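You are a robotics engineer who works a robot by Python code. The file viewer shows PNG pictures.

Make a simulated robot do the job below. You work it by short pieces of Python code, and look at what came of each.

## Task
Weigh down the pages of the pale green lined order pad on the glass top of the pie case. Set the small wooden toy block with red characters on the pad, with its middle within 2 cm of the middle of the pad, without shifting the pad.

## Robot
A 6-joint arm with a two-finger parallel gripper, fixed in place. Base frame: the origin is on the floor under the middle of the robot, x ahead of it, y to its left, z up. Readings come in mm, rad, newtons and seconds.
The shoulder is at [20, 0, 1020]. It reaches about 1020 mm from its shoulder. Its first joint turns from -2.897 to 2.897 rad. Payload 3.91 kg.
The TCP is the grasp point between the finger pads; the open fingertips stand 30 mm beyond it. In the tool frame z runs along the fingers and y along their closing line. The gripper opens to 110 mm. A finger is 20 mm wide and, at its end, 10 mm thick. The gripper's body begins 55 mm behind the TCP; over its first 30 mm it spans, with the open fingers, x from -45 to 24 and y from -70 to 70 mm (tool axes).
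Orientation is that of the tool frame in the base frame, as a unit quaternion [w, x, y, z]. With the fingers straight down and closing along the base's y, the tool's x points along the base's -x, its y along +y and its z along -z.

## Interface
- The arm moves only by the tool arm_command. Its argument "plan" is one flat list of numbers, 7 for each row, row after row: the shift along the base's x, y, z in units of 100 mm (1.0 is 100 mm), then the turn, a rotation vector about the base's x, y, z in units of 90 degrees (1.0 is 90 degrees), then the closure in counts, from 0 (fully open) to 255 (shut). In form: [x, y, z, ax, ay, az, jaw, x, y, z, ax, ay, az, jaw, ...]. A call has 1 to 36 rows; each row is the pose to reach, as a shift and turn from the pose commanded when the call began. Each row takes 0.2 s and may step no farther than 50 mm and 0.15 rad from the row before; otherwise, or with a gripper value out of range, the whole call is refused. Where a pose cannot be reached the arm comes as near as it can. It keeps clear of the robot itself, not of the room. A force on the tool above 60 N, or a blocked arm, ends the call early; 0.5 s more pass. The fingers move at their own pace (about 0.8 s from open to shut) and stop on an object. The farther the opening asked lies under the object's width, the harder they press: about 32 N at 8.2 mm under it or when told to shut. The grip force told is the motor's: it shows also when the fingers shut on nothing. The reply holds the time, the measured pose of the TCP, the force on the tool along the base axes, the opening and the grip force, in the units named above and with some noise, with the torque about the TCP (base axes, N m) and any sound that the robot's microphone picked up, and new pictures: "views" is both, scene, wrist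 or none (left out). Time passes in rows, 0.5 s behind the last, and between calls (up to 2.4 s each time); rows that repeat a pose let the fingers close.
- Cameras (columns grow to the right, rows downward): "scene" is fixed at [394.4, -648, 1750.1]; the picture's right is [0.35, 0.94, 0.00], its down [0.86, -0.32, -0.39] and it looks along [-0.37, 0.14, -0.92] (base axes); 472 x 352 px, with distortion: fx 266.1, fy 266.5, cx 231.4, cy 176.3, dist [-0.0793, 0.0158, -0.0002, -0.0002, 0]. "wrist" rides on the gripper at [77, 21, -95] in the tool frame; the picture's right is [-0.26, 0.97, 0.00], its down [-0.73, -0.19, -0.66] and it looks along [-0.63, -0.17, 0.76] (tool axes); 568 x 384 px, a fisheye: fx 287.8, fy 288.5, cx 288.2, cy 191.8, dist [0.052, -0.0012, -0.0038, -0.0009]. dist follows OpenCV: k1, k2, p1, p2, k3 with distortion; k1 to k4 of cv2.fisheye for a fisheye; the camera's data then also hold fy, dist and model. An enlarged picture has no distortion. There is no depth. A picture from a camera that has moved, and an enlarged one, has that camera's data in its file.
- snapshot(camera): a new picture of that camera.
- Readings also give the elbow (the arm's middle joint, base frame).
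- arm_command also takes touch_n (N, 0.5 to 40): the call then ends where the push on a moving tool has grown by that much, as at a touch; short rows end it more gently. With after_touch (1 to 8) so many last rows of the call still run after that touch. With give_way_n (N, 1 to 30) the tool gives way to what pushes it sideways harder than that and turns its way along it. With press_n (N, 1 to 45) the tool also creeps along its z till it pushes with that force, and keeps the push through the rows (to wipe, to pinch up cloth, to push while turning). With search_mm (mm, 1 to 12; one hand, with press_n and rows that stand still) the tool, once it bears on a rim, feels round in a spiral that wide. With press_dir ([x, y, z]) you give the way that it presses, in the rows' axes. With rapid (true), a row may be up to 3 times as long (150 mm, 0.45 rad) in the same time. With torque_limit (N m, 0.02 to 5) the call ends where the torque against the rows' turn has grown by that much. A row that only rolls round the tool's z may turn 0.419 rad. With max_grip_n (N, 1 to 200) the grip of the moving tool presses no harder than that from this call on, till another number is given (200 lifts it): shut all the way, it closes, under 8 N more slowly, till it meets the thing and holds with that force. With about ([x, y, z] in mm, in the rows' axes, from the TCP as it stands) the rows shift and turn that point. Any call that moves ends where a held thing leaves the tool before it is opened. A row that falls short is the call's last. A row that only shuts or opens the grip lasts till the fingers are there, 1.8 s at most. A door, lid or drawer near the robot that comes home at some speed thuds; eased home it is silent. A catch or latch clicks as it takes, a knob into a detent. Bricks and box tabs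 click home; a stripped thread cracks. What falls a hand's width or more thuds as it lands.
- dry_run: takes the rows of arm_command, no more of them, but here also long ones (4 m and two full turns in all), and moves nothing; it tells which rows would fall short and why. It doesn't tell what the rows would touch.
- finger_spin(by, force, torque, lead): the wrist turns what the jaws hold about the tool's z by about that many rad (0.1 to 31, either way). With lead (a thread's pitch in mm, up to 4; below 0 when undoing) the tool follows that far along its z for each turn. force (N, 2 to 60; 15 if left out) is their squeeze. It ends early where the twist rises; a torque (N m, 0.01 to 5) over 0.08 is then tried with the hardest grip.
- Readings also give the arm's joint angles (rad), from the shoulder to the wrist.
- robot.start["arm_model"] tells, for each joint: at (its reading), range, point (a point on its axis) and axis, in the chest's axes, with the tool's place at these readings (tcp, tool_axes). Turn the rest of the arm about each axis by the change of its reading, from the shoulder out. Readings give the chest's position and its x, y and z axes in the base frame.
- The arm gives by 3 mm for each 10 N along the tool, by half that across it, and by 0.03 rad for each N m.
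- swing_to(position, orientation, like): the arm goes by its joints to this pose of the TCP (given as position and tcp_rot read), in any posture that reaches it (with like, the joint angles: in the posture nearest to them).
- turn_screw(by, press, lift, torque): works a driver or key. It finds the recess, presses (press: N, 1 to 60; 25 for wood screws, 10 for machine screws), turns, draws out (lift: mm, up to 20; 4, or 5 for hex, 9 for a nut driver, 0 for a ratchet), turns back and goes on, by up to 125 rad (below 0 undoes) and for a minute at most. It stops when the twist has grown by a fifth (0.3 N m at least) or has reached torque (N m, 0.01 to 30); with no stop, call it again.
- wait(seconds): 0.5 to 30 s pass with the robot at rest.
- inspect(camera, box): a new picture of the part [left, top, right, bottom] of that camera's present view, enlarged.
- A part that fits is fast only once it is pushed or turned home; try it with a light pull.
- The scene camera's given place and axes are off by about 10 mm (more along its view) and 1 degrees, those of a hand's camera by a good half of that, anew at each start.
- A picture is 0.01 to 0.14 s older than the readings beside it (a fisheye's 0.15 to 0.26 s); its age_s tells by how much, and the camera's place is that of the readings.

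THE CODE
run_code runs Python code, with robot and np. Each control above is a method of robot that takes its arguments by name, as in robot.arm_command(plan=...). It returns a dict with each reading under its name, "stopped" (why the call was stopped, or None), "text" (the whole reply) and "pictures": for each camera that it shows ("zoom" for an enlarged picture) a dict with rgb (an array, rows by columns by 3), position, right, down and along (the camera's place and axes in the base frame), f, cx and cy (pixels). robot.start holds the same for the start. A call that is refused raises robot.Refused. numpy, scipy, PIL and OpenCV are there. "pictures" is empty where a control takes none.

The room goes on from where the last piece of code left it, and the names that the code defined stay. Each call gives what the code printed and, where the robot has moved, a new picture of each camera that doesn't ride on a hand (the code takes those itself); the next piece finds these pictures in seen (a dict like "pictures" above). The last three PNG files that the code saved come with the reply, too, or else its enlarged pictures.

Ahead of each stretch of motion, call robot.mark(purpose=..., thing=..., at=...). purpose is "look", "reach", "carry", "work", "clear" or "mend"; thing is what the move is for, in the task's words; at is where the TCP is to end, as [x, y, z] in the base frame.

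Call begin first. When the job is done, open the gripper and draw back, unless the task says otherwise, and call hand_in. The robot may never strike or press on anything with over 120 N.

Request:
begin()

```text
The code runs in /workdir/runs/start0.
time: 0.0
position: [16.0, -367.8, 1258.7]
tcp_rot: [0.0, 0.0, 1.0, 0.001]
force: [-0.1, 1.3, 0.4]
moment: [-0.01, -0.01, 0.02]
finger_gap: 110.0
grasp_force: 0.0
joint angles: [1.583, -0.005, 0.0, 1.445, 0.0, 1.702, -1.583]
elbow: [22.2, 31.7, 1437.3]
chest position: [0.4, 0.5, 1020.0]
chest axes: [[1.0, 0.0002, 0.0], [-0.0002, 1.0, 0.0], [0.0, 0.0, 1.0]]
at 0 s; pictures: scene
```

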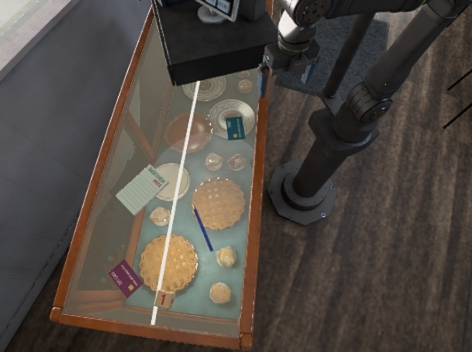

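```python
import numpy as np, cv2
from PIL import Image
print(robot.start.keys())
for k,v in robot.start.items():
    if k not in('pictures',): print(k,v)
for c,p in robot.start['pictures'].items():
    print(c,{k:v for k,v in p.items() if k!='rgb'})
s=robot.snapshot(camera='scene')
Image.fromarray(s['pictures']['scene']['rgb']).resize((1416,1056),Image.LANCZOS).save('s.png')
zp=robot.inspect(camera='scene',box=[105,150,185,225])
zb=robot.inspect(camera='scene',box=[125,265,205,335])
for n,z in(('zp',zp),('zb',zb)):
    p=z['pictures']['zoom']; print(p['rgb'].shape,{k:v for k,v in p.items() if k!='rgb'})
    Image.fromarray(p['rgb']).save(n+'.png')
```

```text
dict_keys(['stopped', 'text', 'time', 'position', 'tcp_rot', 'force', 'moment', 'finger_gap', 'grasp_force', 'joint angles', 'elbow', 'chest position', 'chest axes', 'pictures', 'arm_model'])
stopped None
text time: 0.0
position: [16.0, -367.8, 1258.7]
tcp_rot: [0.0, 0.0, 1.0, 0.001]
force: [-0.1, 1.3, 0.4]
moment: [-0.01, -0.01, 0.02]
finger_gap: 110.0
grasp_force: 0.0
joint angles: [1.583, -0.005, 0.0, 1.445, 0.0, 1.702, -1.583]
elbow: [22.2, 31.7, 1437.3]
chest position: [0.4, 0.5, 1020.0]
chest axes: [[1.0, 0.0002, 0.0], [-0.0002, 1.0, 0.0], [0.0, 0.0, 1.0]]
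time 0.0
position [16.0, -367.8, 1258.7]
tcp_rot [0.0, 0.0, 1.0, 0.001]
force [-0.1, 1.3, 0.4]
moment [-0.01, -0.01, 0.02]
finger_gap 110.0
grasp_force 0.0
joint angles [1.583, -0.005, 0.0, 1.445, 0.0, 1.702, -1.583]
elbow [22.2, 31.7, 1437.3]
chest position [0.4, 0.5, 1020.0]
chest axes [[1.0, 0.0002, 0.0], [-0.0002, 1.0, 0.0], [0.0, 0.0, 1.0]]
arm_model {'at': [1.58336, -0.00506, 0.0, 1.44478, 0.0, 1.70187, -1.58354], 'range': [[-2.86234, 2.86234], [-1.46608, 2.05949], [0.0, 0.0], [0.03491, 2.6529], [-2.86234, 2.86234], [-2.00713, 2.00713], [-3.00197, 3.00197]], 'point': [[20.0, 0.0, -170.0], [20.0, 0.0, 0.0], [20.0, 0.6, 126.0], [20.4, 32.2, 419.8], [18.8, -98.7, 406.8], [15.4, -368.3, 442.4], [15.4, -368.3, 372.4]], 'axis': [[0.0, 0.0, -1.0], [0.9999, -0.0125, 0.0], [0.0, 0.0, 0.0], [0.9999, -0.0125, 0.0], [-0.0124, -0.9913, 0.1308], [0.9999, -0.0125, -0.0001], [-0.0001, -0.0001, -1.0]], 'slides': [False, False, False, False, False, False, False], 'tcp': [15.4, -368.3, 237.4], 'tool_axes': [[-1.0, -0.0003, 0.0001], [-0.0003, 1.0, -0.0001], [-0.0001, -0.0001, -1.0]]}
scene {'position': array([ 394.4, -648. , 1750.1]), 'right': array([0.3503, 0.9367, 0.    ]), 'down': array([ 0.8618, -0.3223, -0.3917]), 'along': array([-0.3669,  0.1372, -0.9201]), 'f': 266.1, 'cx': 231.4, 'cy': 176.3, 'fy': 266.5, 'dist': array([-0.0793,  0.0158, -0.0002, -0.0002,  0.    ]), 'model': 'radial', 'age_s': 0.123}
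wrist {'position': array([ -60.5, -348. , 1351. ]), 'right': array([0.2565, 0.9666, 0.0013]), 'down': array([ 0.7291, -0.1943,  0.6561]), 'along': array([ 0.6345, -0.1673, -0.7546]), 'f': 287.8, 'cx': 288.2, 'cy': 191.8, 'fy': 288.5, 'dist': array([ 0.052 , -0.0012, -0.0038, -0.0009]), 'model': 'fisheye', 'age_s': 0.208}
(351, 472, 3) {'position': array([ 394.4, -648. , 1750.1]), 'right': array([0.3503, 0.9367, 0.    ]), 'down': array([ 0.8618, -0.3223, -0.3917]), 'along': array([-0.3669,  0.1372, -0.9201]), 'f': 1222.6, 'cx': 639.1, 'cy': 122.7, 'age_s': 0.123}
(351, 472, 3) {'position': array([ 394.4, -648. , 1750.1]), 'right': array([0.3503, 0.9367, 0.    ]), 'down': array([ 0.8618, -0.3223, -0.3917]), 'along': array([-0.3669,  0.1372, -0.9201]), 'f': 1235.6, 'cx': 554.8, 'cy': -415.4, 'age_s': 0.123}
at 0 s; pictures: s.png, zp.png, zb.png
```

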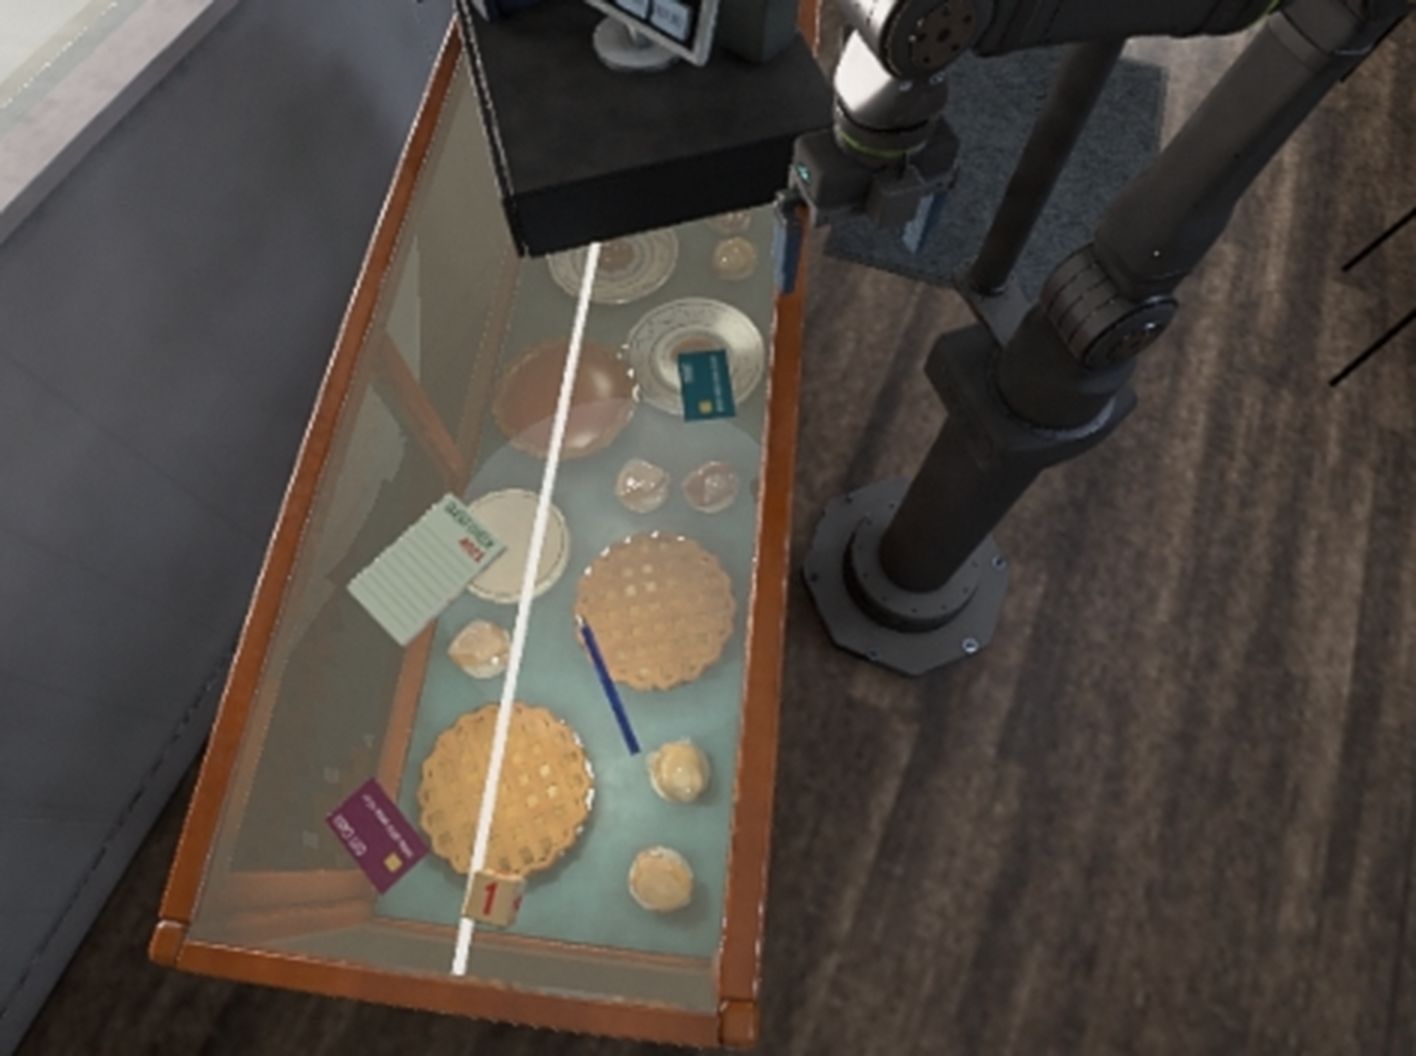

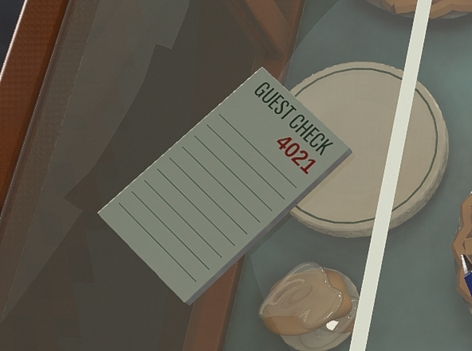

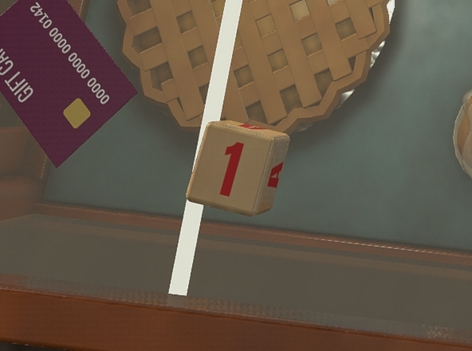

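```python
w0=robot.snapshot(camera='wrist')['pictures']['wrist']
print({k:v for k,v in w0.items() if k!='rgb'})
Image.fromarray(w0['rgb']).resize((1420,960),Image.LANCZOS).save('w0.png')
zc=robot.inspect(camera='scene',box=[100,252,160,302])
zc2=robot.inspect(camera='scene',box=[205,105,265,150])
for n,z in(('zc',zc),('zc2',zc2)):
    p=z['pictures']['zoom']; print(p['rgb'].shape,{k:v for k,v in p.items() if k in('f','cx','cy')})
    Image.fromarray(p['rgb']).resize((944,702),Image.LANCZOS).save(n+'.png')
```

```text
{'position': array([ -60.5, -348. , 1351. ]), 'right': array([0.2565, 0.9666, 0.0013]), 'down': array([ 0.7291, -0.1943,  0.6561]), 'along': array([ 0.6345, -0.1673, -0.7546]), 'f': 287.8, 'cx': 288.2, 'cy': 191.8, 'fy': 288.5, 'dist': array([ 0.052 , -0.0012, -0.0038, -0.0009]), 'model': 'fisheye', 'age_s': 0.208}
(351, 472, 3) {'f': 1740.5, 'cx': 917.7, 'cy': -500.6}
(351, 472, 3) {'f': 2054.5, 'cx': 207.7, 'cy': 553.6}
at 0 s; pictures: w0.png, zc.png, zc2.png
```

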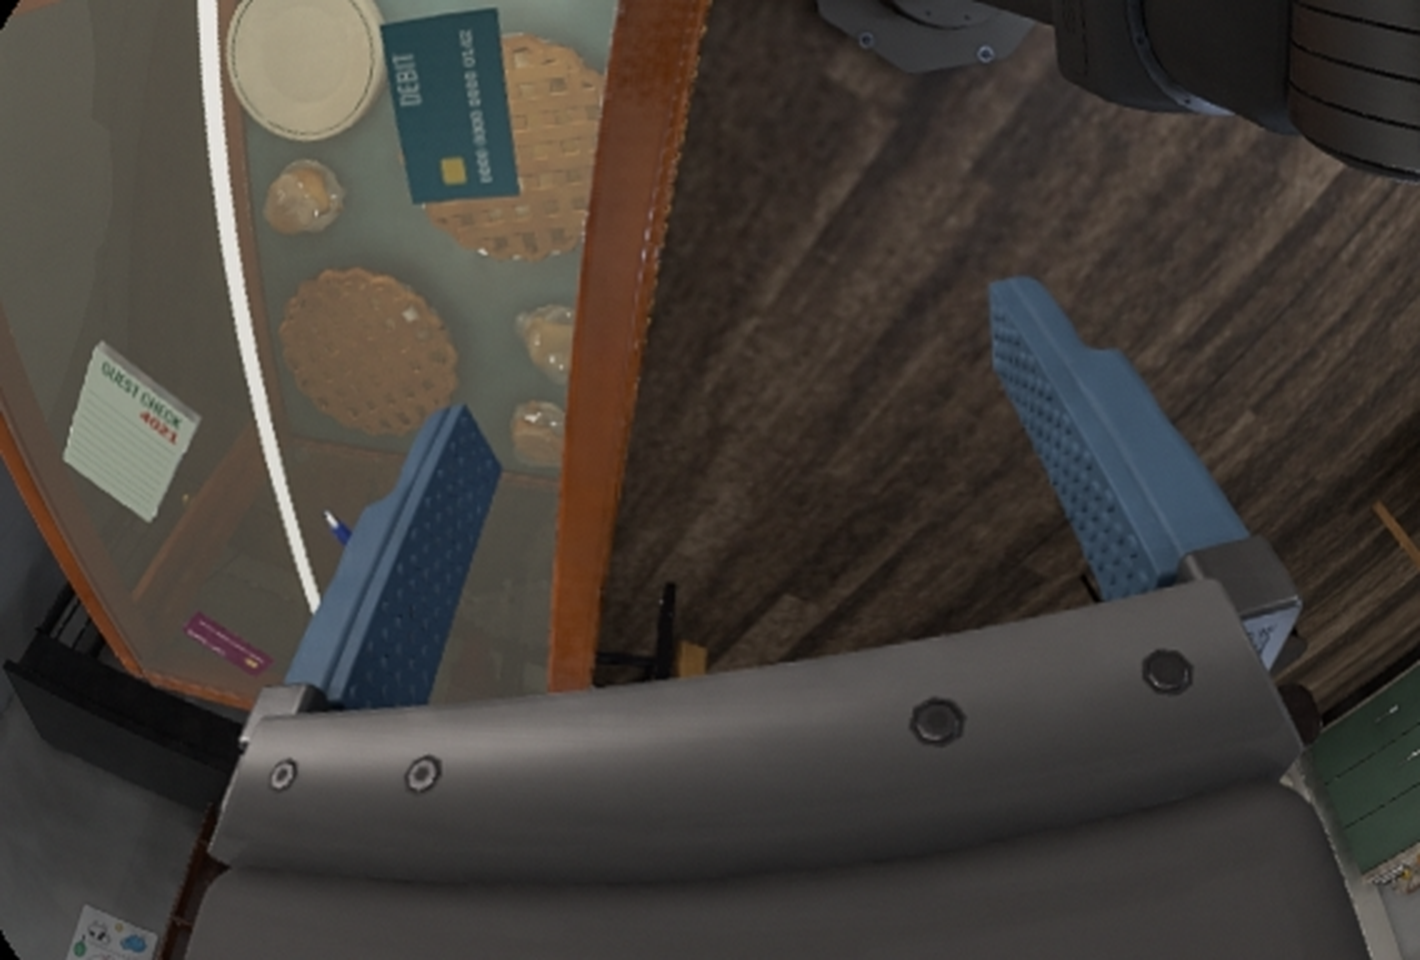

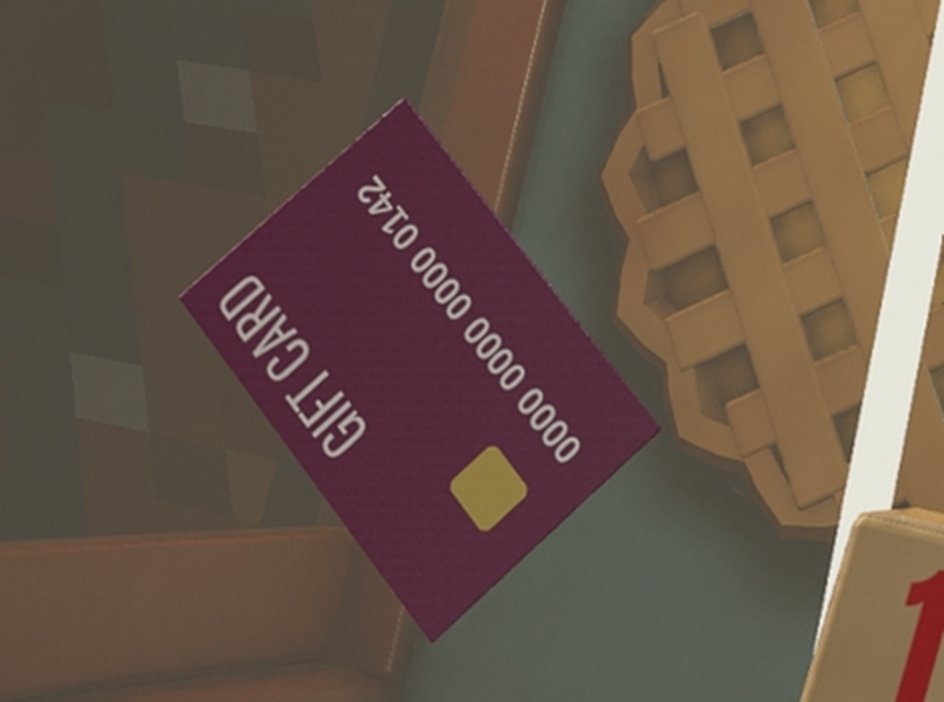

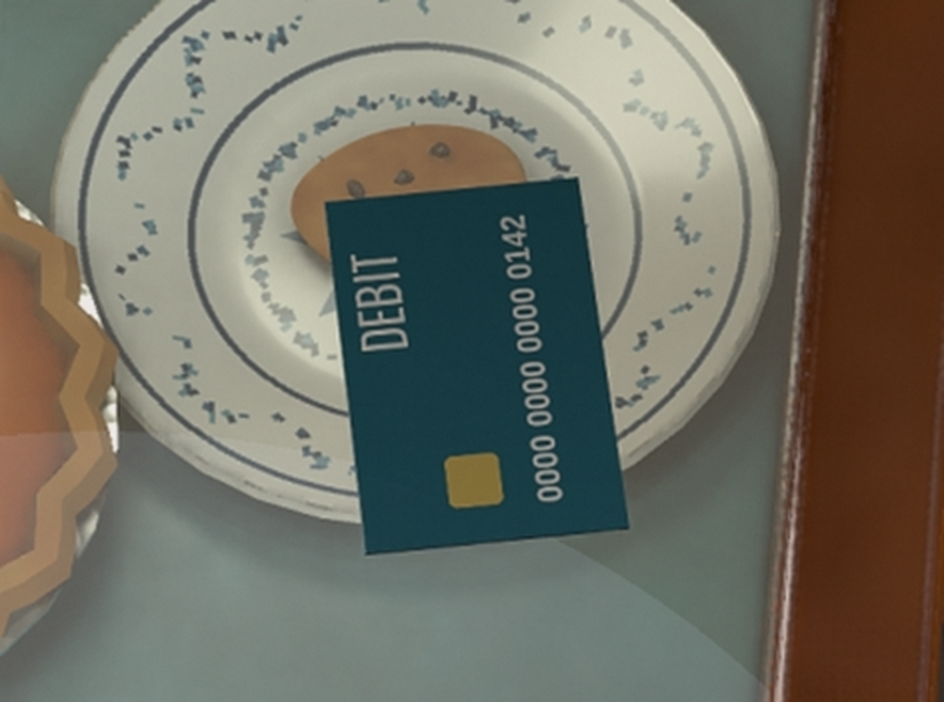

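```python
wp=robot.inspect(camera='wrist',box=[10,128,110,218])
wc=robot.inspect(camera='wrist',box=[130,0,230,90])
wg=robot.inspect(camera='wrist',box=[55,225,125,285])
for n,z in(('wp',wp),('wc',wc),('wg',wg)):
    p=z['pictures']['zoom']; print(p['rgb'].shape,{k:v for k,v in p.items() if k!='rgb'})
    h,w=p['rgb'].shape[:2]
    Image.fromarray(p['rgb']).resize((2*w,2*h),Image.LANCZOS).save(n+'.png')
```

```text
(568, 568, 3) {'position': array([ -60.5, -348. , 1351. ]), 'right': array([0.2565, 0.9666, 0.0013]), 'down': array([ 0.7291, -0.1943,  0.6561]), 'along': array([ 0.6345, -0.1673, -0.7546]), 'f': 848.2, 'cx': 1158.5, 'cy': 363.0, 'age_s': 0.208}
(568, 568, 3) {'position': array([ -60.5, -348. , 1351. ]), 'right': array([0.2565, 0.9666, 0.0013]), 'down': array([ 0.7291, -0.1943,  0.6561]), 'along': array([ 0.6345, -0.1673, -0.7546]), 'f': 1158.9, 'cx': 813.8, 'cy': 990.8, 'age_s': 0.208}
(568, 568, 3) {'position': array([ -60.5, -348. , 1351. ]), 'right': array([0.2565, 0.9666, 0.0013]), 'down': array([ 0.7291, -0.1943,  0.6561]), 'along': array([ 0.6345, -0.1673, -0.7546]), 'f': 1367.0, 'cx': 1424.7, 'cy': -87.2, 'age_s': 0.208}
at 0 s; pictures: wp.png, wc.png, wg.png
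```

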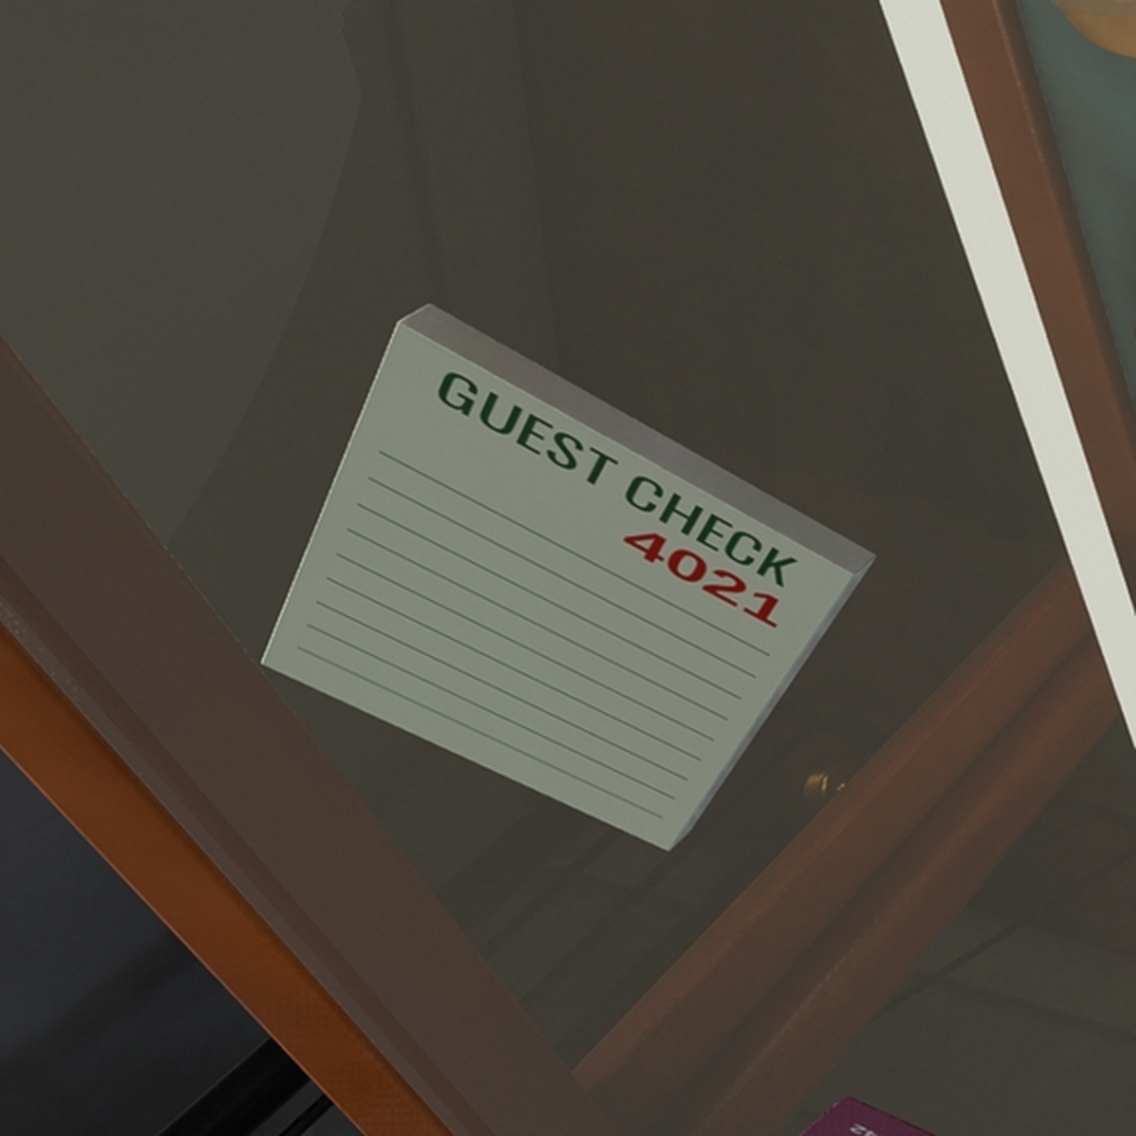

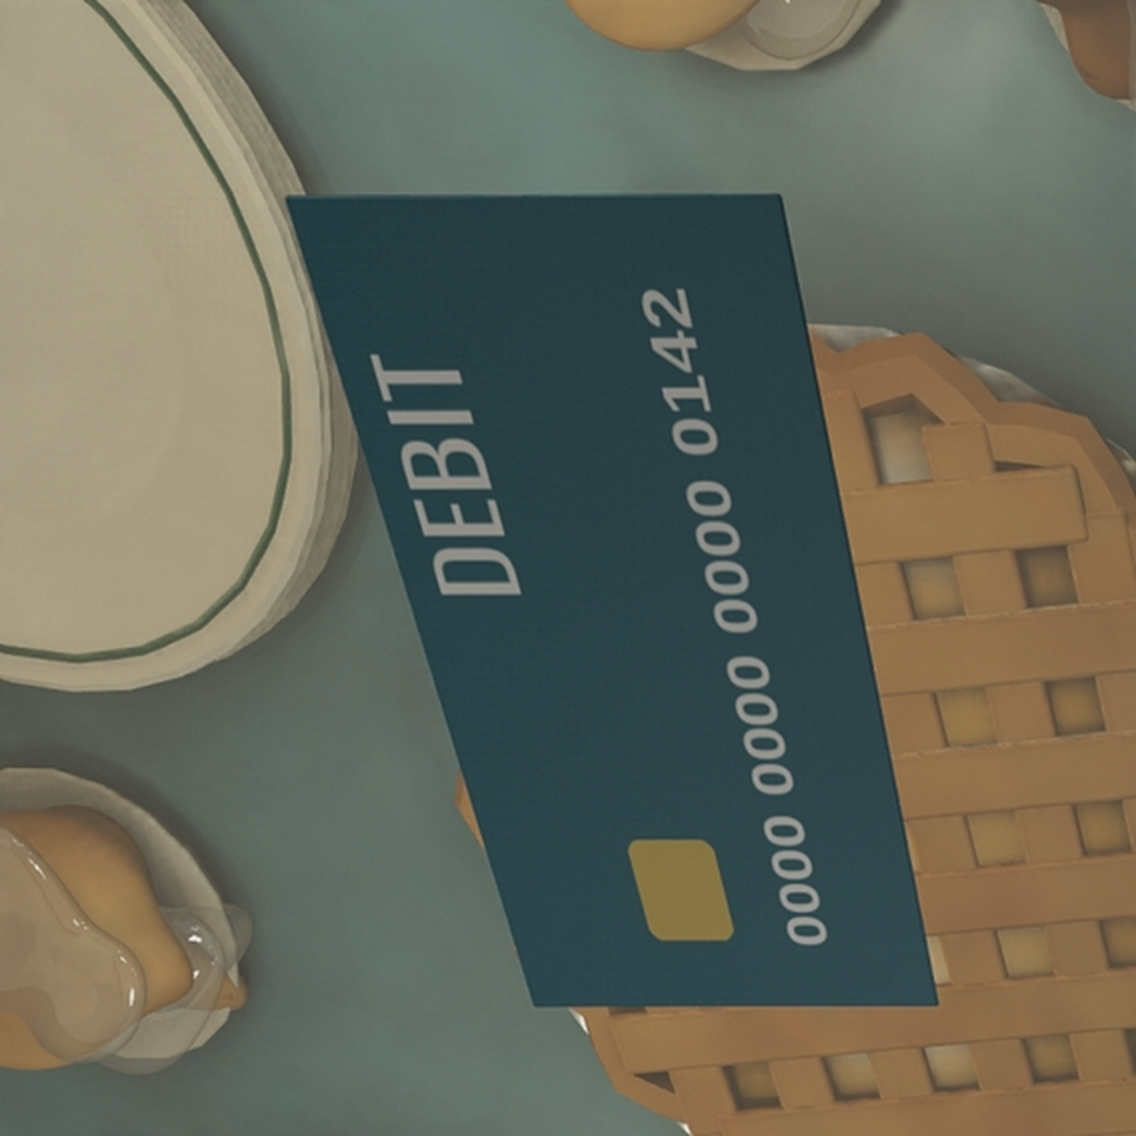

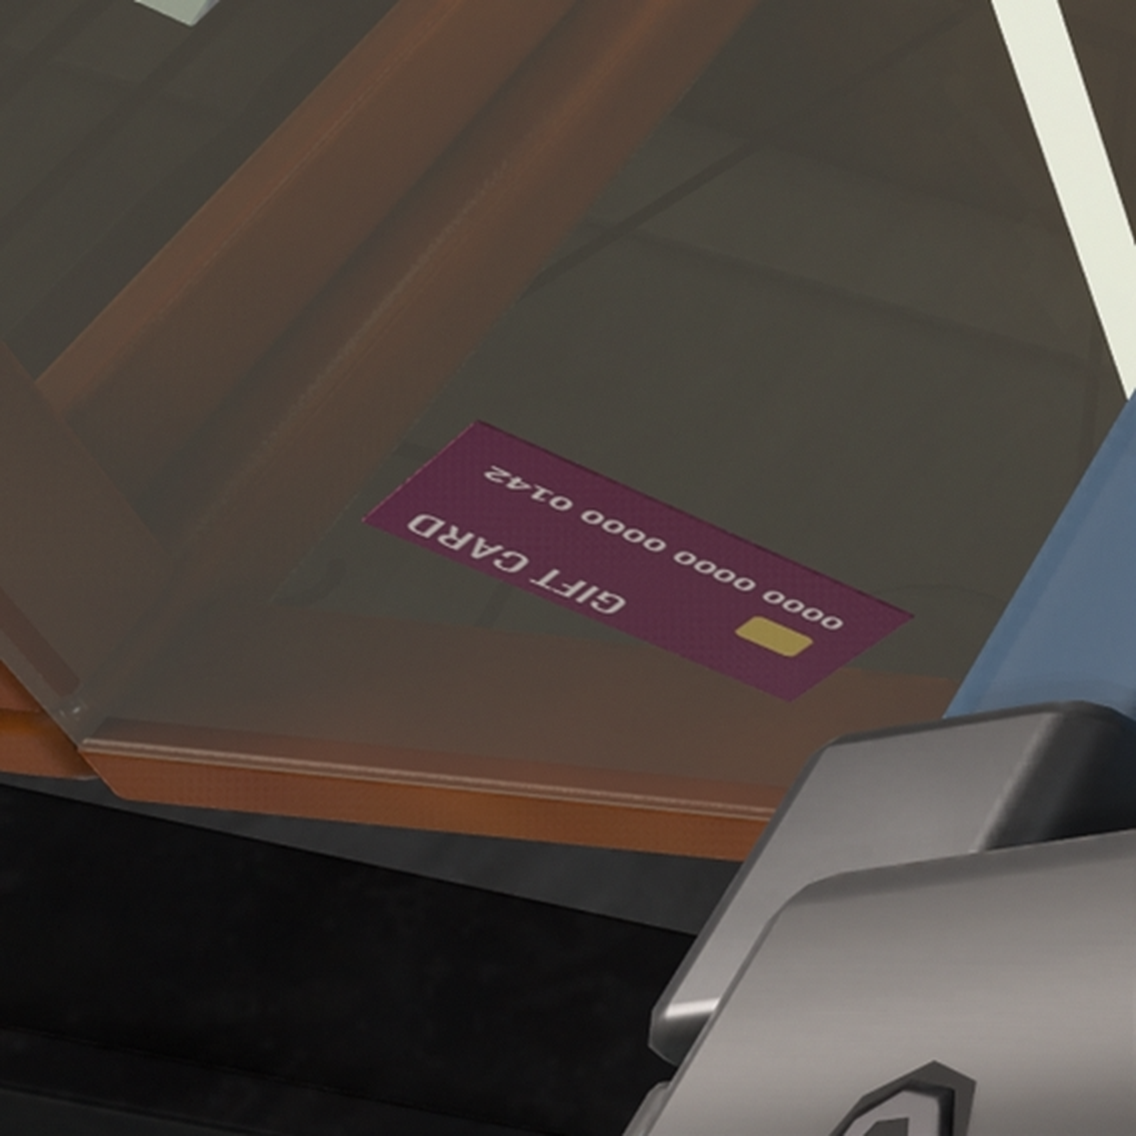

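```python
Z=lambda z:z['pictures']['zoom']
def ray(p,u,v,s=1):
    u=(u+.5)/s-.5; v=(v+.5)/s-.5
    d=p['right']*(u-p['cx'])/p['f']+p['down']*(v-p['cy'])/p['f']+p['along']
    return np.array(p['position'],float),d/np.linalg.norm(d)
def tri(rs):
    A=np.zeros((3,3));b=np.zeros(3)
    for o,d in rs:
        M=np.eye(3)-np.outer(d,d);A+=M;b+=M@o
    x=np.linalg.solve(A,b)
    return x,[np.linalg.norm(np.cross(x-o,d)) for o,d in rs]
def onz(r,z):
    o,d=r; return o+d*(z-o[2])/d[2]
obs={
'pad':[((Z(zp),262,67,1),(Z(wp),398,322,2)),((Z(zp),351,149,1),(Z(wp),853,573,2)),((Z(zp),187,303,1),(Z(wp),669,850,2)),((Z(zp),97,213,1),(Z(wp),262,662,2))],
'debit':[((Z(zc2),326,202,2),(Z(wc),287,198,2)),((Z(zc2),578,178,2),(Z(wc),780,196,2)),((Z(zc2),629,528,2),(Z(wc),938,1005,2)),((Z(zc2),366,554,2),(Z(wc),534,1006,2))],
'gift':[((Z(zc),405,99,2),(Z(wg),477,421,2)),((Z(zc),660,430,2),(Z(wg),914,616,2)),((Z(zc),432,642,2),(Z(wg),791,702,2)),((Z(zc),179,297,2),(Z(wg),362,520,2))]}
np.set_printoptions(precision=1,suppress=True)
for n,o in obs.items():
    P=[]
    for a,b in o:
        x,e=tri([ray(*a),ray(*b)]);P.append(x);print(n,x,np.array(e))
    P=np.array(P);print(' centre',P.mean(0),'sides',np.linalg.norm(P-np.roll(P,1,0),axis=1))
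zb2=robot.inspect(camera='scene',box=[145,284,185,314])
p=Z(zb2);print({k:v for k,v in p.items() if k in('f','cx','cy')})
Image.fromarray(p['rgb']).resize((944,702),Image.LANCZOS).save('zb2.png')
Image.fromarray(Z(zp)['rgb']).resize((1416,1053),Image.LANCZOS).save('zp.png')
```

```text
pad [  -4.7 -754.  1047.2] [1.4 1.4]
pad [  68.7 -716.1 1046.8] [0.7 0.7]
pad [ 128.6 -832.7 1045.1] [0.5 0.5]
pad [  54.8 -871.6 1044.7] [1.3 1.3]
 centre [  61.8 -793.6 1046. ] sides [131.9  82.6 131.2  83.4]
debit [ -80.  -488.6 1047. ] [1.9 1.9]
debit [ -66.7 -438.4 1048.5] [1.7 1.7]
debit [  12.7 -459.  1046.8] [1.2 1.2]
debit [  -0.3 -509.6 1045.6] [1.4 1.4]
 centre [ -33.5 -473.9 1047. ] sides [82.4 52.  82.1 52.2]
gift [ 231.8 -886.5 1036.7] [0.7 0.7]
gift [ 308.3 -853.4 1036.3] [0.5 0.5]
gift [ 329.1 -901.4 1036. ] [0.4 0.4]
gift [ 252.6 -934.8 1036. ] [0.6 0.6]
 centre [ 280.5 -894.  1036.3] sides [52.6 83.3 52.4 83.4]
{'f': 2878.5, 'cx': 972.2, 'cy': -1181.7}
at 0 s; pictures: zb2.png, zp.png
```

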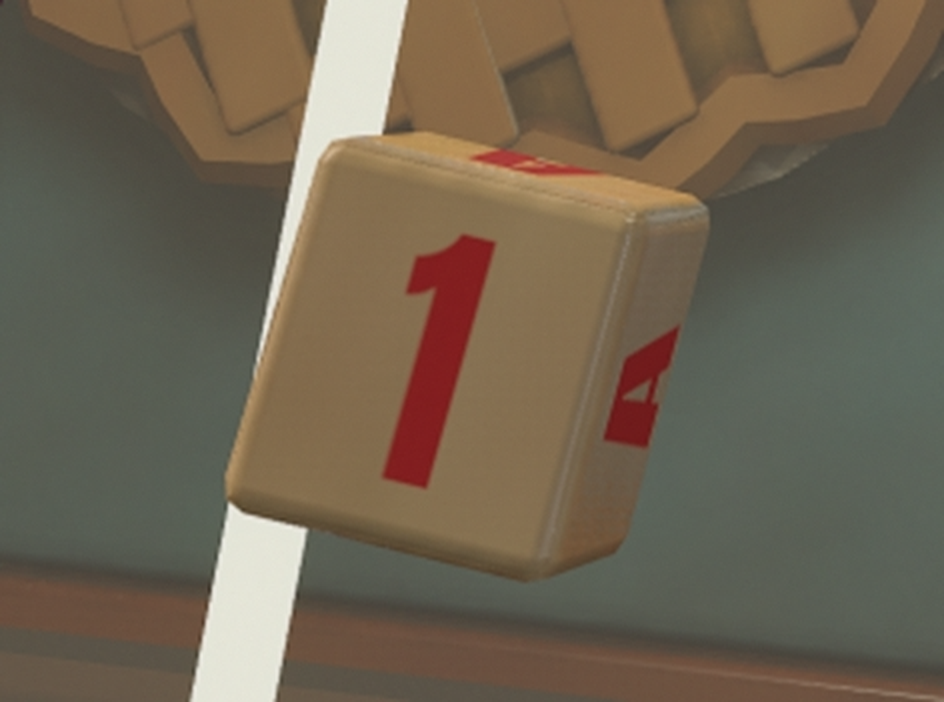

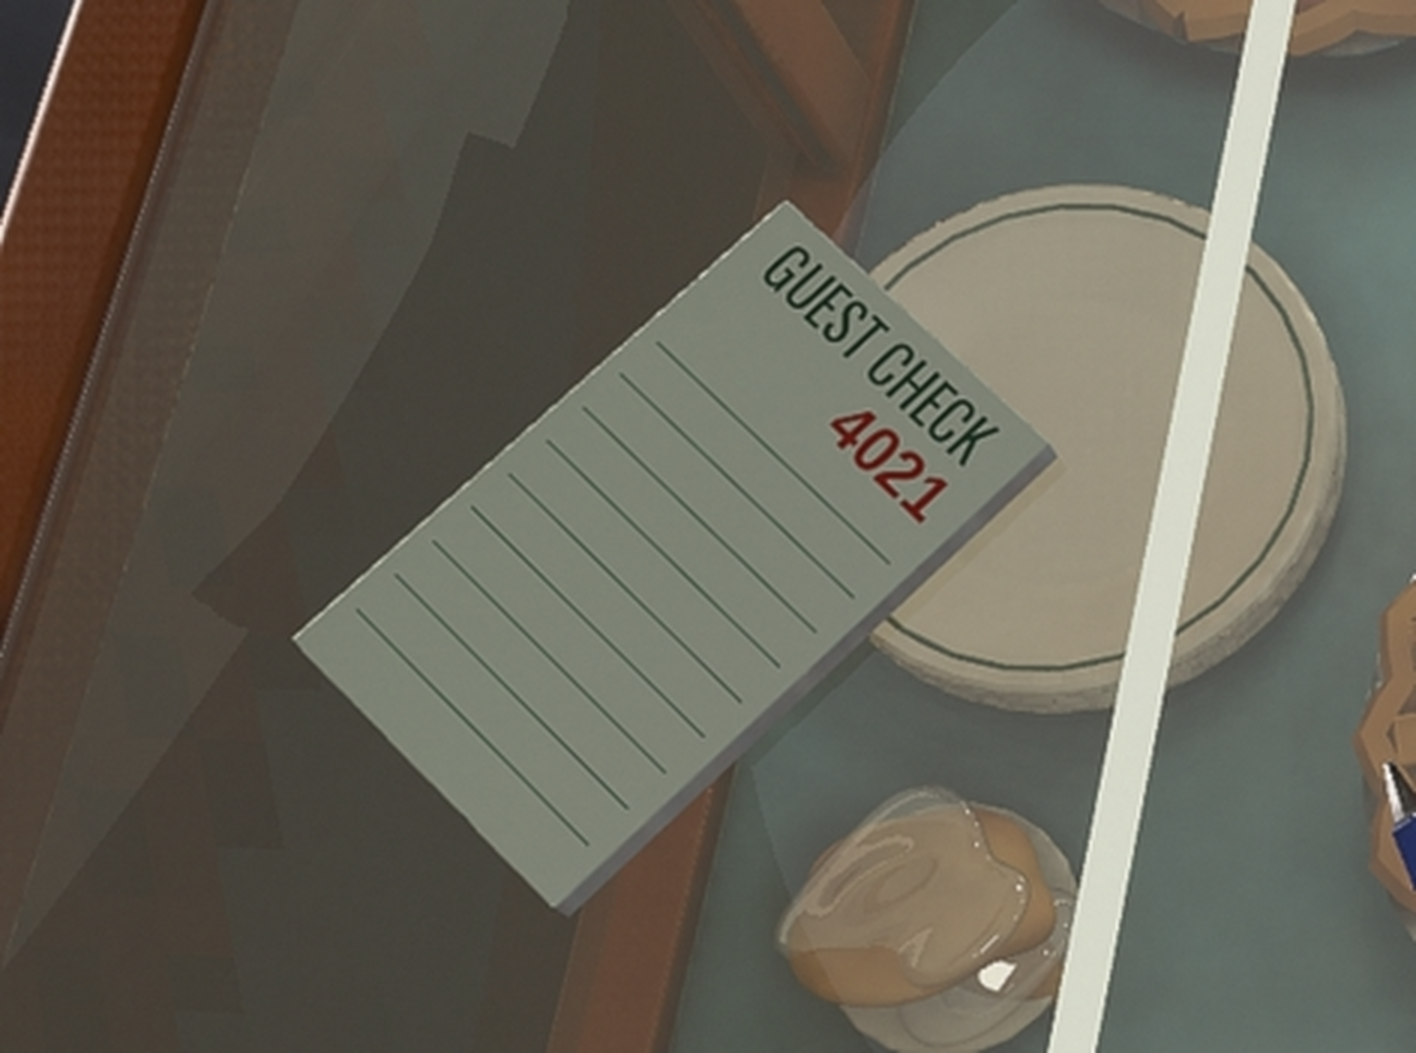

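```python
from scipy.optimize import least_squares
from scipy.spatial.transform import Rotation as Rot
def q2R(q): return Rot.from_quat([q[1],q[2],q[3],q[0]]).as_matrix()
def camR(p): return np.array([p['right'],p['down'],p['along']]).T
def corr(p,d,Rt=None):
    R=camR(p); U,_,Vt=np.linalg.svd(R); R=U@Vt
    return np.array(p['position'],float)+R@d[:3], R@Rot.from_rotvec(np.radians(d[3:6])).as_matrix()
def proj(p,d,X,s=1):
    o,R=corr(p,d); c=(np.atleast_2d(X)-o)@R
    uv=np.c_[c[:,0]/c[:,2]*p['f']+p['cx'],c[:,1]/c[:,2]*p['f']+p['cy']]
    return (uv+.5)*s-.5
def cray(p,d,u,v,s=1):
    o,R=corr(p,d); u=(u+.5)/s-.5; v=(v+.5)/s-.5
    x=R@np.array([(u-p['cx'])/p['f'],(v-p['cy'])/p['f'],1]); return o,x/np.linalg.norm(x)
def rect(cx,cy,a,L,W,z):
    e=np.array([np.cos(a),np.sin(a)]);n=np.array([-e[1],e[0]])
    return np.array([[*(np.array([cx,cy])+i*L/2*e+j*W/2*n),z] for i,j in((-1,-1),(-1,1),(1,1),(1,-1))])
O=[ # name, cam, picture, scale, corner index, uv
('pad','s',Z(zp),3,[0,1,2,3],[(786,200),(1048,443),(556,909),(292,638)]),
('padb','s',Z(zp),3,[1,2],[(1057,456),(568,916)]),
('pad','w',Z(wp),2,[0,1,2,3],[(398,322),(853,573),(669,850),(262,662)]),
('padb','w',Z(wp),2,[0,1],[(430,304),(876,556)]),
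('deb','s',Z(zc2),2,[0,1,2,3],[(326,202),(578,178),(629,528),(366,554)]),
('deb','w',Z(wc),2,[0,1,2,3],[(287,198),(780,196),(938,1005),(534,1006)]),
('gift','s',Z(zc),2,[0,1,2,3],[(179,297),(405,99),(660,430),(432,642)]),
('gift','w',Z(wg),2,[0,1,2,3],[(362,520),(477,421),(914,616),(791,702)]),
]
def model(x):
    h,t=x[12:14]
    return {'pad':rect(*x[14:19],h+t),'padb':rect(*x[14:19],h),'deb':rect(*x[19:22],x[25],x[26],h+.8),'gift':rect(*x[22:25],x[25],x[26],h+.8)}
def res(x,cs):
    M=model(x);r=[]
    for n,c,p,s,idx,uv in O:
        d=x[:6] if c=='s' else x[6:12]
        r+=list(((proj(p,d,M[n][idx],s)-np.array(uv))/s/0.8).ravel())
    r+=list(x[:6]/[7,7,12,.7,.7,.7])+list(x[6:12]/[4,4,6,.4,.4,.4])+[(x[25]-85.6)/cs,(x[26]-54)/cs]
    return np.array(r)
x0=np.r_[np.zeros(12),1038,8,62,-794,np.radians(-63),132,83,-33,-474,np.radians(-14),280,-894,np.radians(23),85.6,54]
np.set_printoptions(precision=2,suppress=True)
for cs in(20,.3):
    S=least_squares(res,x0,args=(cs,));x=S.x
    sd=np.sqrt(np.diag(np.linalg.inv(S.jac.T@S.jac)))
    print(cs,S.cost,'\n',x,'\n',sd)
xb=x
h=x[12]
for a in(36,40):
    P=np.array([onz(cray(Z(zb2),x[:6],u,v,2),h+a) for u,v in[(325,137),(640,210),(545,583),(222,503)]])
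    print(a,P,P.mean(0),np.linalg.norm(P-np.roll(P,1,0),axis=1),[np.degrees(np.arctan2(*(P[i]-P[i-1])[1::-1])) for i in range(4)])
print([onz(cray(Z(zb2),x[:6],u,v,2),h) for u,v in[(425,130),(712,200),(622,556)]])
sc=robot.start['pictures']['scene']
def sray(u,v,s=3):
    K=np.array([[sc['f'],0,sc['cx']],[0,sc['fy'],sc['cy']],[0,0,1]])
    n=cv2.undistortPoints(np.array([[[(u+.5)/s-.5,(v+.5)/s-.5]]],float),K,sc['dist'])[0,0]
    o,R=corr(sc,x[:6]);d=R@np.r_[n,1];return o,d/np.linalg.norm(d)
for n,uv in dict(reg1=(525,255),reg2=(780,200),pen1=(582,620),pen2=(637,752),c1=(152,960),c2=(755,1045)).items(): print(n,onz(sray(*uv),h))
```

```text
20 5.312951101745266 
 [   1.76   -0.23   -1.84   -0.59   -0.32    0.4    -0.57   -0.19    0.27
   -0.5    -0.26   -0.26 1040.09    7.46   65.73 -799.44   -1.1   131.58
   82.8   -29.89 -478.66   -0.26  285.18 -899.99    0.41   83.62   52.57] 
 [4.68 5.82 9.75 0.23 0.22 0.32 3.63 3.97 5.03 0.08 0.23 0.26 6.9  0.31
 4.72 7.33 0.01 2.19 1.38 4.28 3.78 0.01 6.54 8.92 0.01 1.39 0.89]
0.3 6.487576109986699 
 [  -0.13    4.35  -14.38   -0.66   -0.34    0.37    0.23   -2.05   -1.28
   -0.5    -0.25   -0.26 1032.64    7.66   66.6  -808.64   -1.1   134.68
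   84.75  -31.3  -480.34   -0.26  291.28 -911.57    0.41   85.6    53.85] 
 [4.54 4.86 4.72 0.23 0.22 0.32 3.6  3.76 4.91 0.08 0.23 0.26 4.69 0.29
 4.72 3.81 0.01 0.58 0.34 4.17 3.61 0.01 5.13 4.2  0.01 0.26 0.19]
36 [[ 350.18 -828.96 1068.64]
 [ 369.65 -798.31 1068.64]
 [ 401.48 -817.91 1068.64]
 [ 381.61 -848.62 1068.64]] [ 375.73 -823.45 1068.64] [37.07 36.31 37.37 36.57] [np.float64(147.9739049792002), np.float64(57.57061111907641), np.float64(-31.6315027787922), np.float64(-122.89357807702399)]
40 [[ 350.49 -827.94 1072.64]
 [ 369.85 -797.46 1072.64]
 [ 401.49 -816.95 1072.64]
 [ 381.74 -847.48 1072.64]] [ 375.89 -822.46 1072.64] [36.86 36.1  37.16 36.36] [np.float64(147.97390497920026), np.float64(57.57061111907638), np.float64(-31.63150277879212), np.float64(-122.89357807702402)]
[array([ 350.82, -827.07, 1032.64]), array([ 369.84, -797.83, 1032.64]), array([ 401.82, -817.64, 1032.64])]
reg1 [-275.78 -613.81 1032.64]
reg2 [-246.04 -302.4  1032.64]
pen1 [ 168.26 -683.44 1032.64]
pen2 [ 301.92 -674.85 1032.64]
c1 [  325.28 -1122.45  1032.64]
c2 [ 554.14 -663.49 1032.64]
at 0 s; pictures: none, as the robot has not moved
```

```python
def toolR(psi,th):
    p,t=np.radians([psi,th])
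    z=np.array([np.sin(t)*np.cos(p),np.sin(t)*np.sin(p),-np.cos(t)]);y=np.array([-np.sin(p),np.cos(p),0])
    return np.c_[np.cross(y,z),y,z]
cmdP=np.array(robot.start['position'],float);cmdR=q2R(robot.start['tcp_rot'])
def row(P,R,j): return list((np.array(P)-cmdP)/100)+list(Rot.from_matrix(R@cmdR.T).as_rotvec()/(np.pi/2))+[j]
B=np.array([376,-824,1053.])
for th in(35,40,43):
    R=toolR(-32,th);G=B-14*R[:,2]
    R2=toolR(-60,th);G2=np.array([66,-806,1061])-14*R2[:,2]
    rows=row(G-85*R[:,2],R,90)+row(G,R,90)+row(G+[0,0,20],R,90)+row(G2+[0,0,50],R2,90)+row(G2,R2,90)
    print(th,robot.dry_run(plan=rows)['text'])
zh=robot.inspect(camera='scene',box=[245,10,345,105])
Image.fromarray(Z(zh)['rgb']).resize((1180,878),Image.LANCZOS).save('zh.png')
```

```text
35 would fall short: row 2, 3 (row 2: joint 3 at its end (1 is at the shoulder); short by 11.0 mm and 0.0 rad; another posture of the arm reaches the last pose)
40 every row is in reach
43 every row is in reach
at 0 s; pictures: scene, zh.png
```

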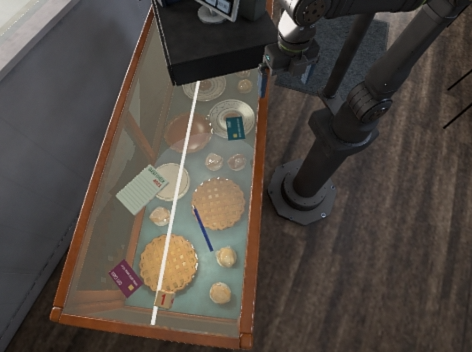

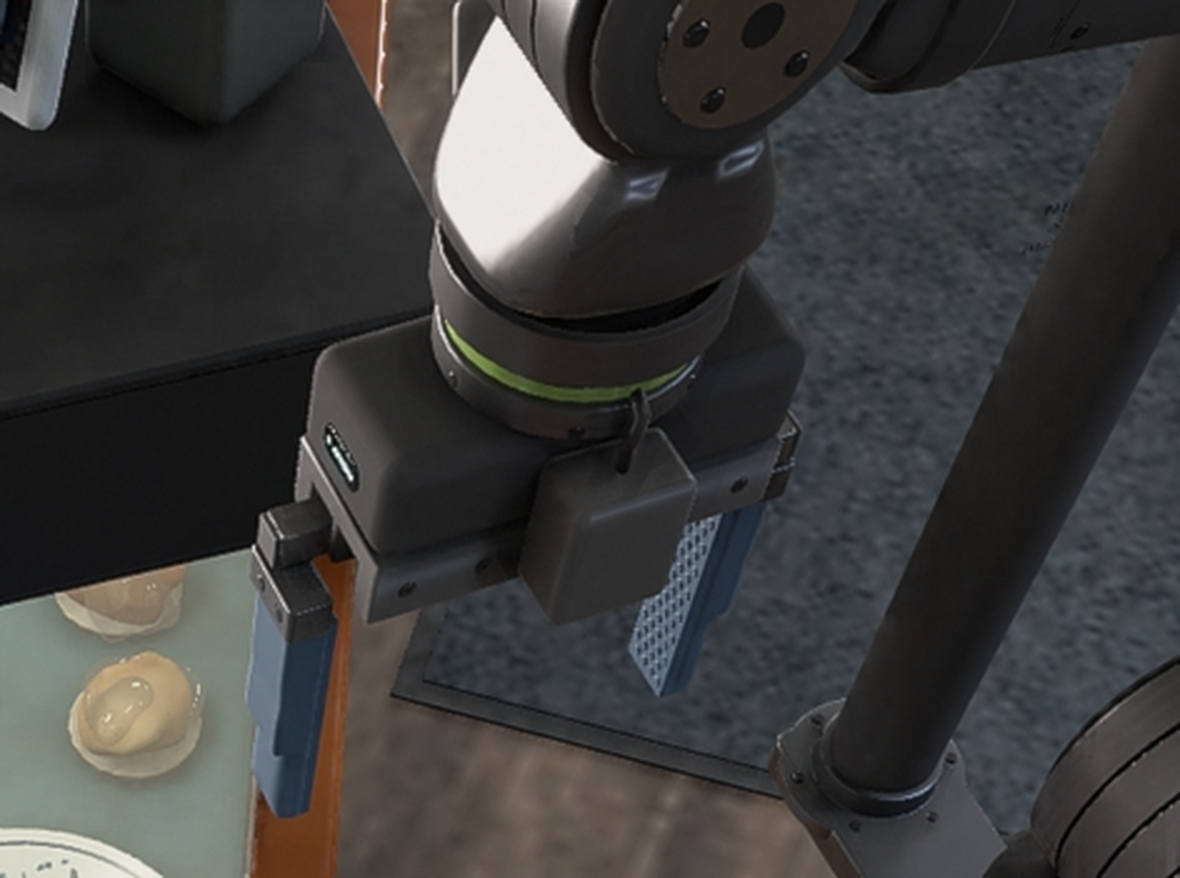

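```python
f1=robot.inspect(camera='wrist',box=[150,145,230,225])
f2=robot.inspect(camera='wrist',box=[375,95,455,175])
f3=robot.inspect(camera='scene',box=[252,62,322,104])
def fing(P,R,gap): return np.array([P+R@np.array([i*10,j*(gap/2+k*10),30]) for j in(-1,1) for i in(-1,1) for k in(0,1)])
F=fing(cmdP,cmdR,110)
for n,z,d in(('f1',f1,xb[6:12]),('f2',f2,xb[6:12]),('f3',f3,xb[:6])):
    p=Z(z);im=cv2.resize(p['rgb'],None,fx=2,fy=2,interpolation=cv2.INTER_CUBIC)
    im=np.clip(im*1.5,0,255).astype(np.uint8)
    uv=proj(p,d,F,2);print(n,uv)
    for i,(u,v) in enumerate(uv):
        cv2.circle(im,(int(u),int(v)),3,(255,0,0),-1);cv2.putText(im,str(i),(int(u)+5,int(v)),0,.6,(255,255,0),1)
    Image.fromarray(im).save(n+'.png')
```

```text
f1 [[ 759.73  609.52]
 [ 556.61  651.71]
 [ 538.29  250.88]
 [ 320.44  300.84]
 [3323.92   76.9 ]
 [3591.87   21.25]
 [3323.36 -387.8 ]
 [3618.2  -455.41]]
f2 [[-1973.94  1233.3 ]
 [-2152.81  1270.45]
 [-2168.95   917.47]
 [-2360.79   961.47]
 [  284.15   764.27]
 [  520.11   715.25]
 [  283.66   355.04]
 [  543.29   295.5 ]]
f3 [[177.62 541.27]
 [128.76 556.84]
 [135.63 461.97]
 [ 87.21 477.21]
 [703.03 373.95]
 [749.72 359.08]
 [656.33 298.03]
 [702.61 283.46]]
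at 0 s; pictures: f1.png, f2.png, f3.png
```

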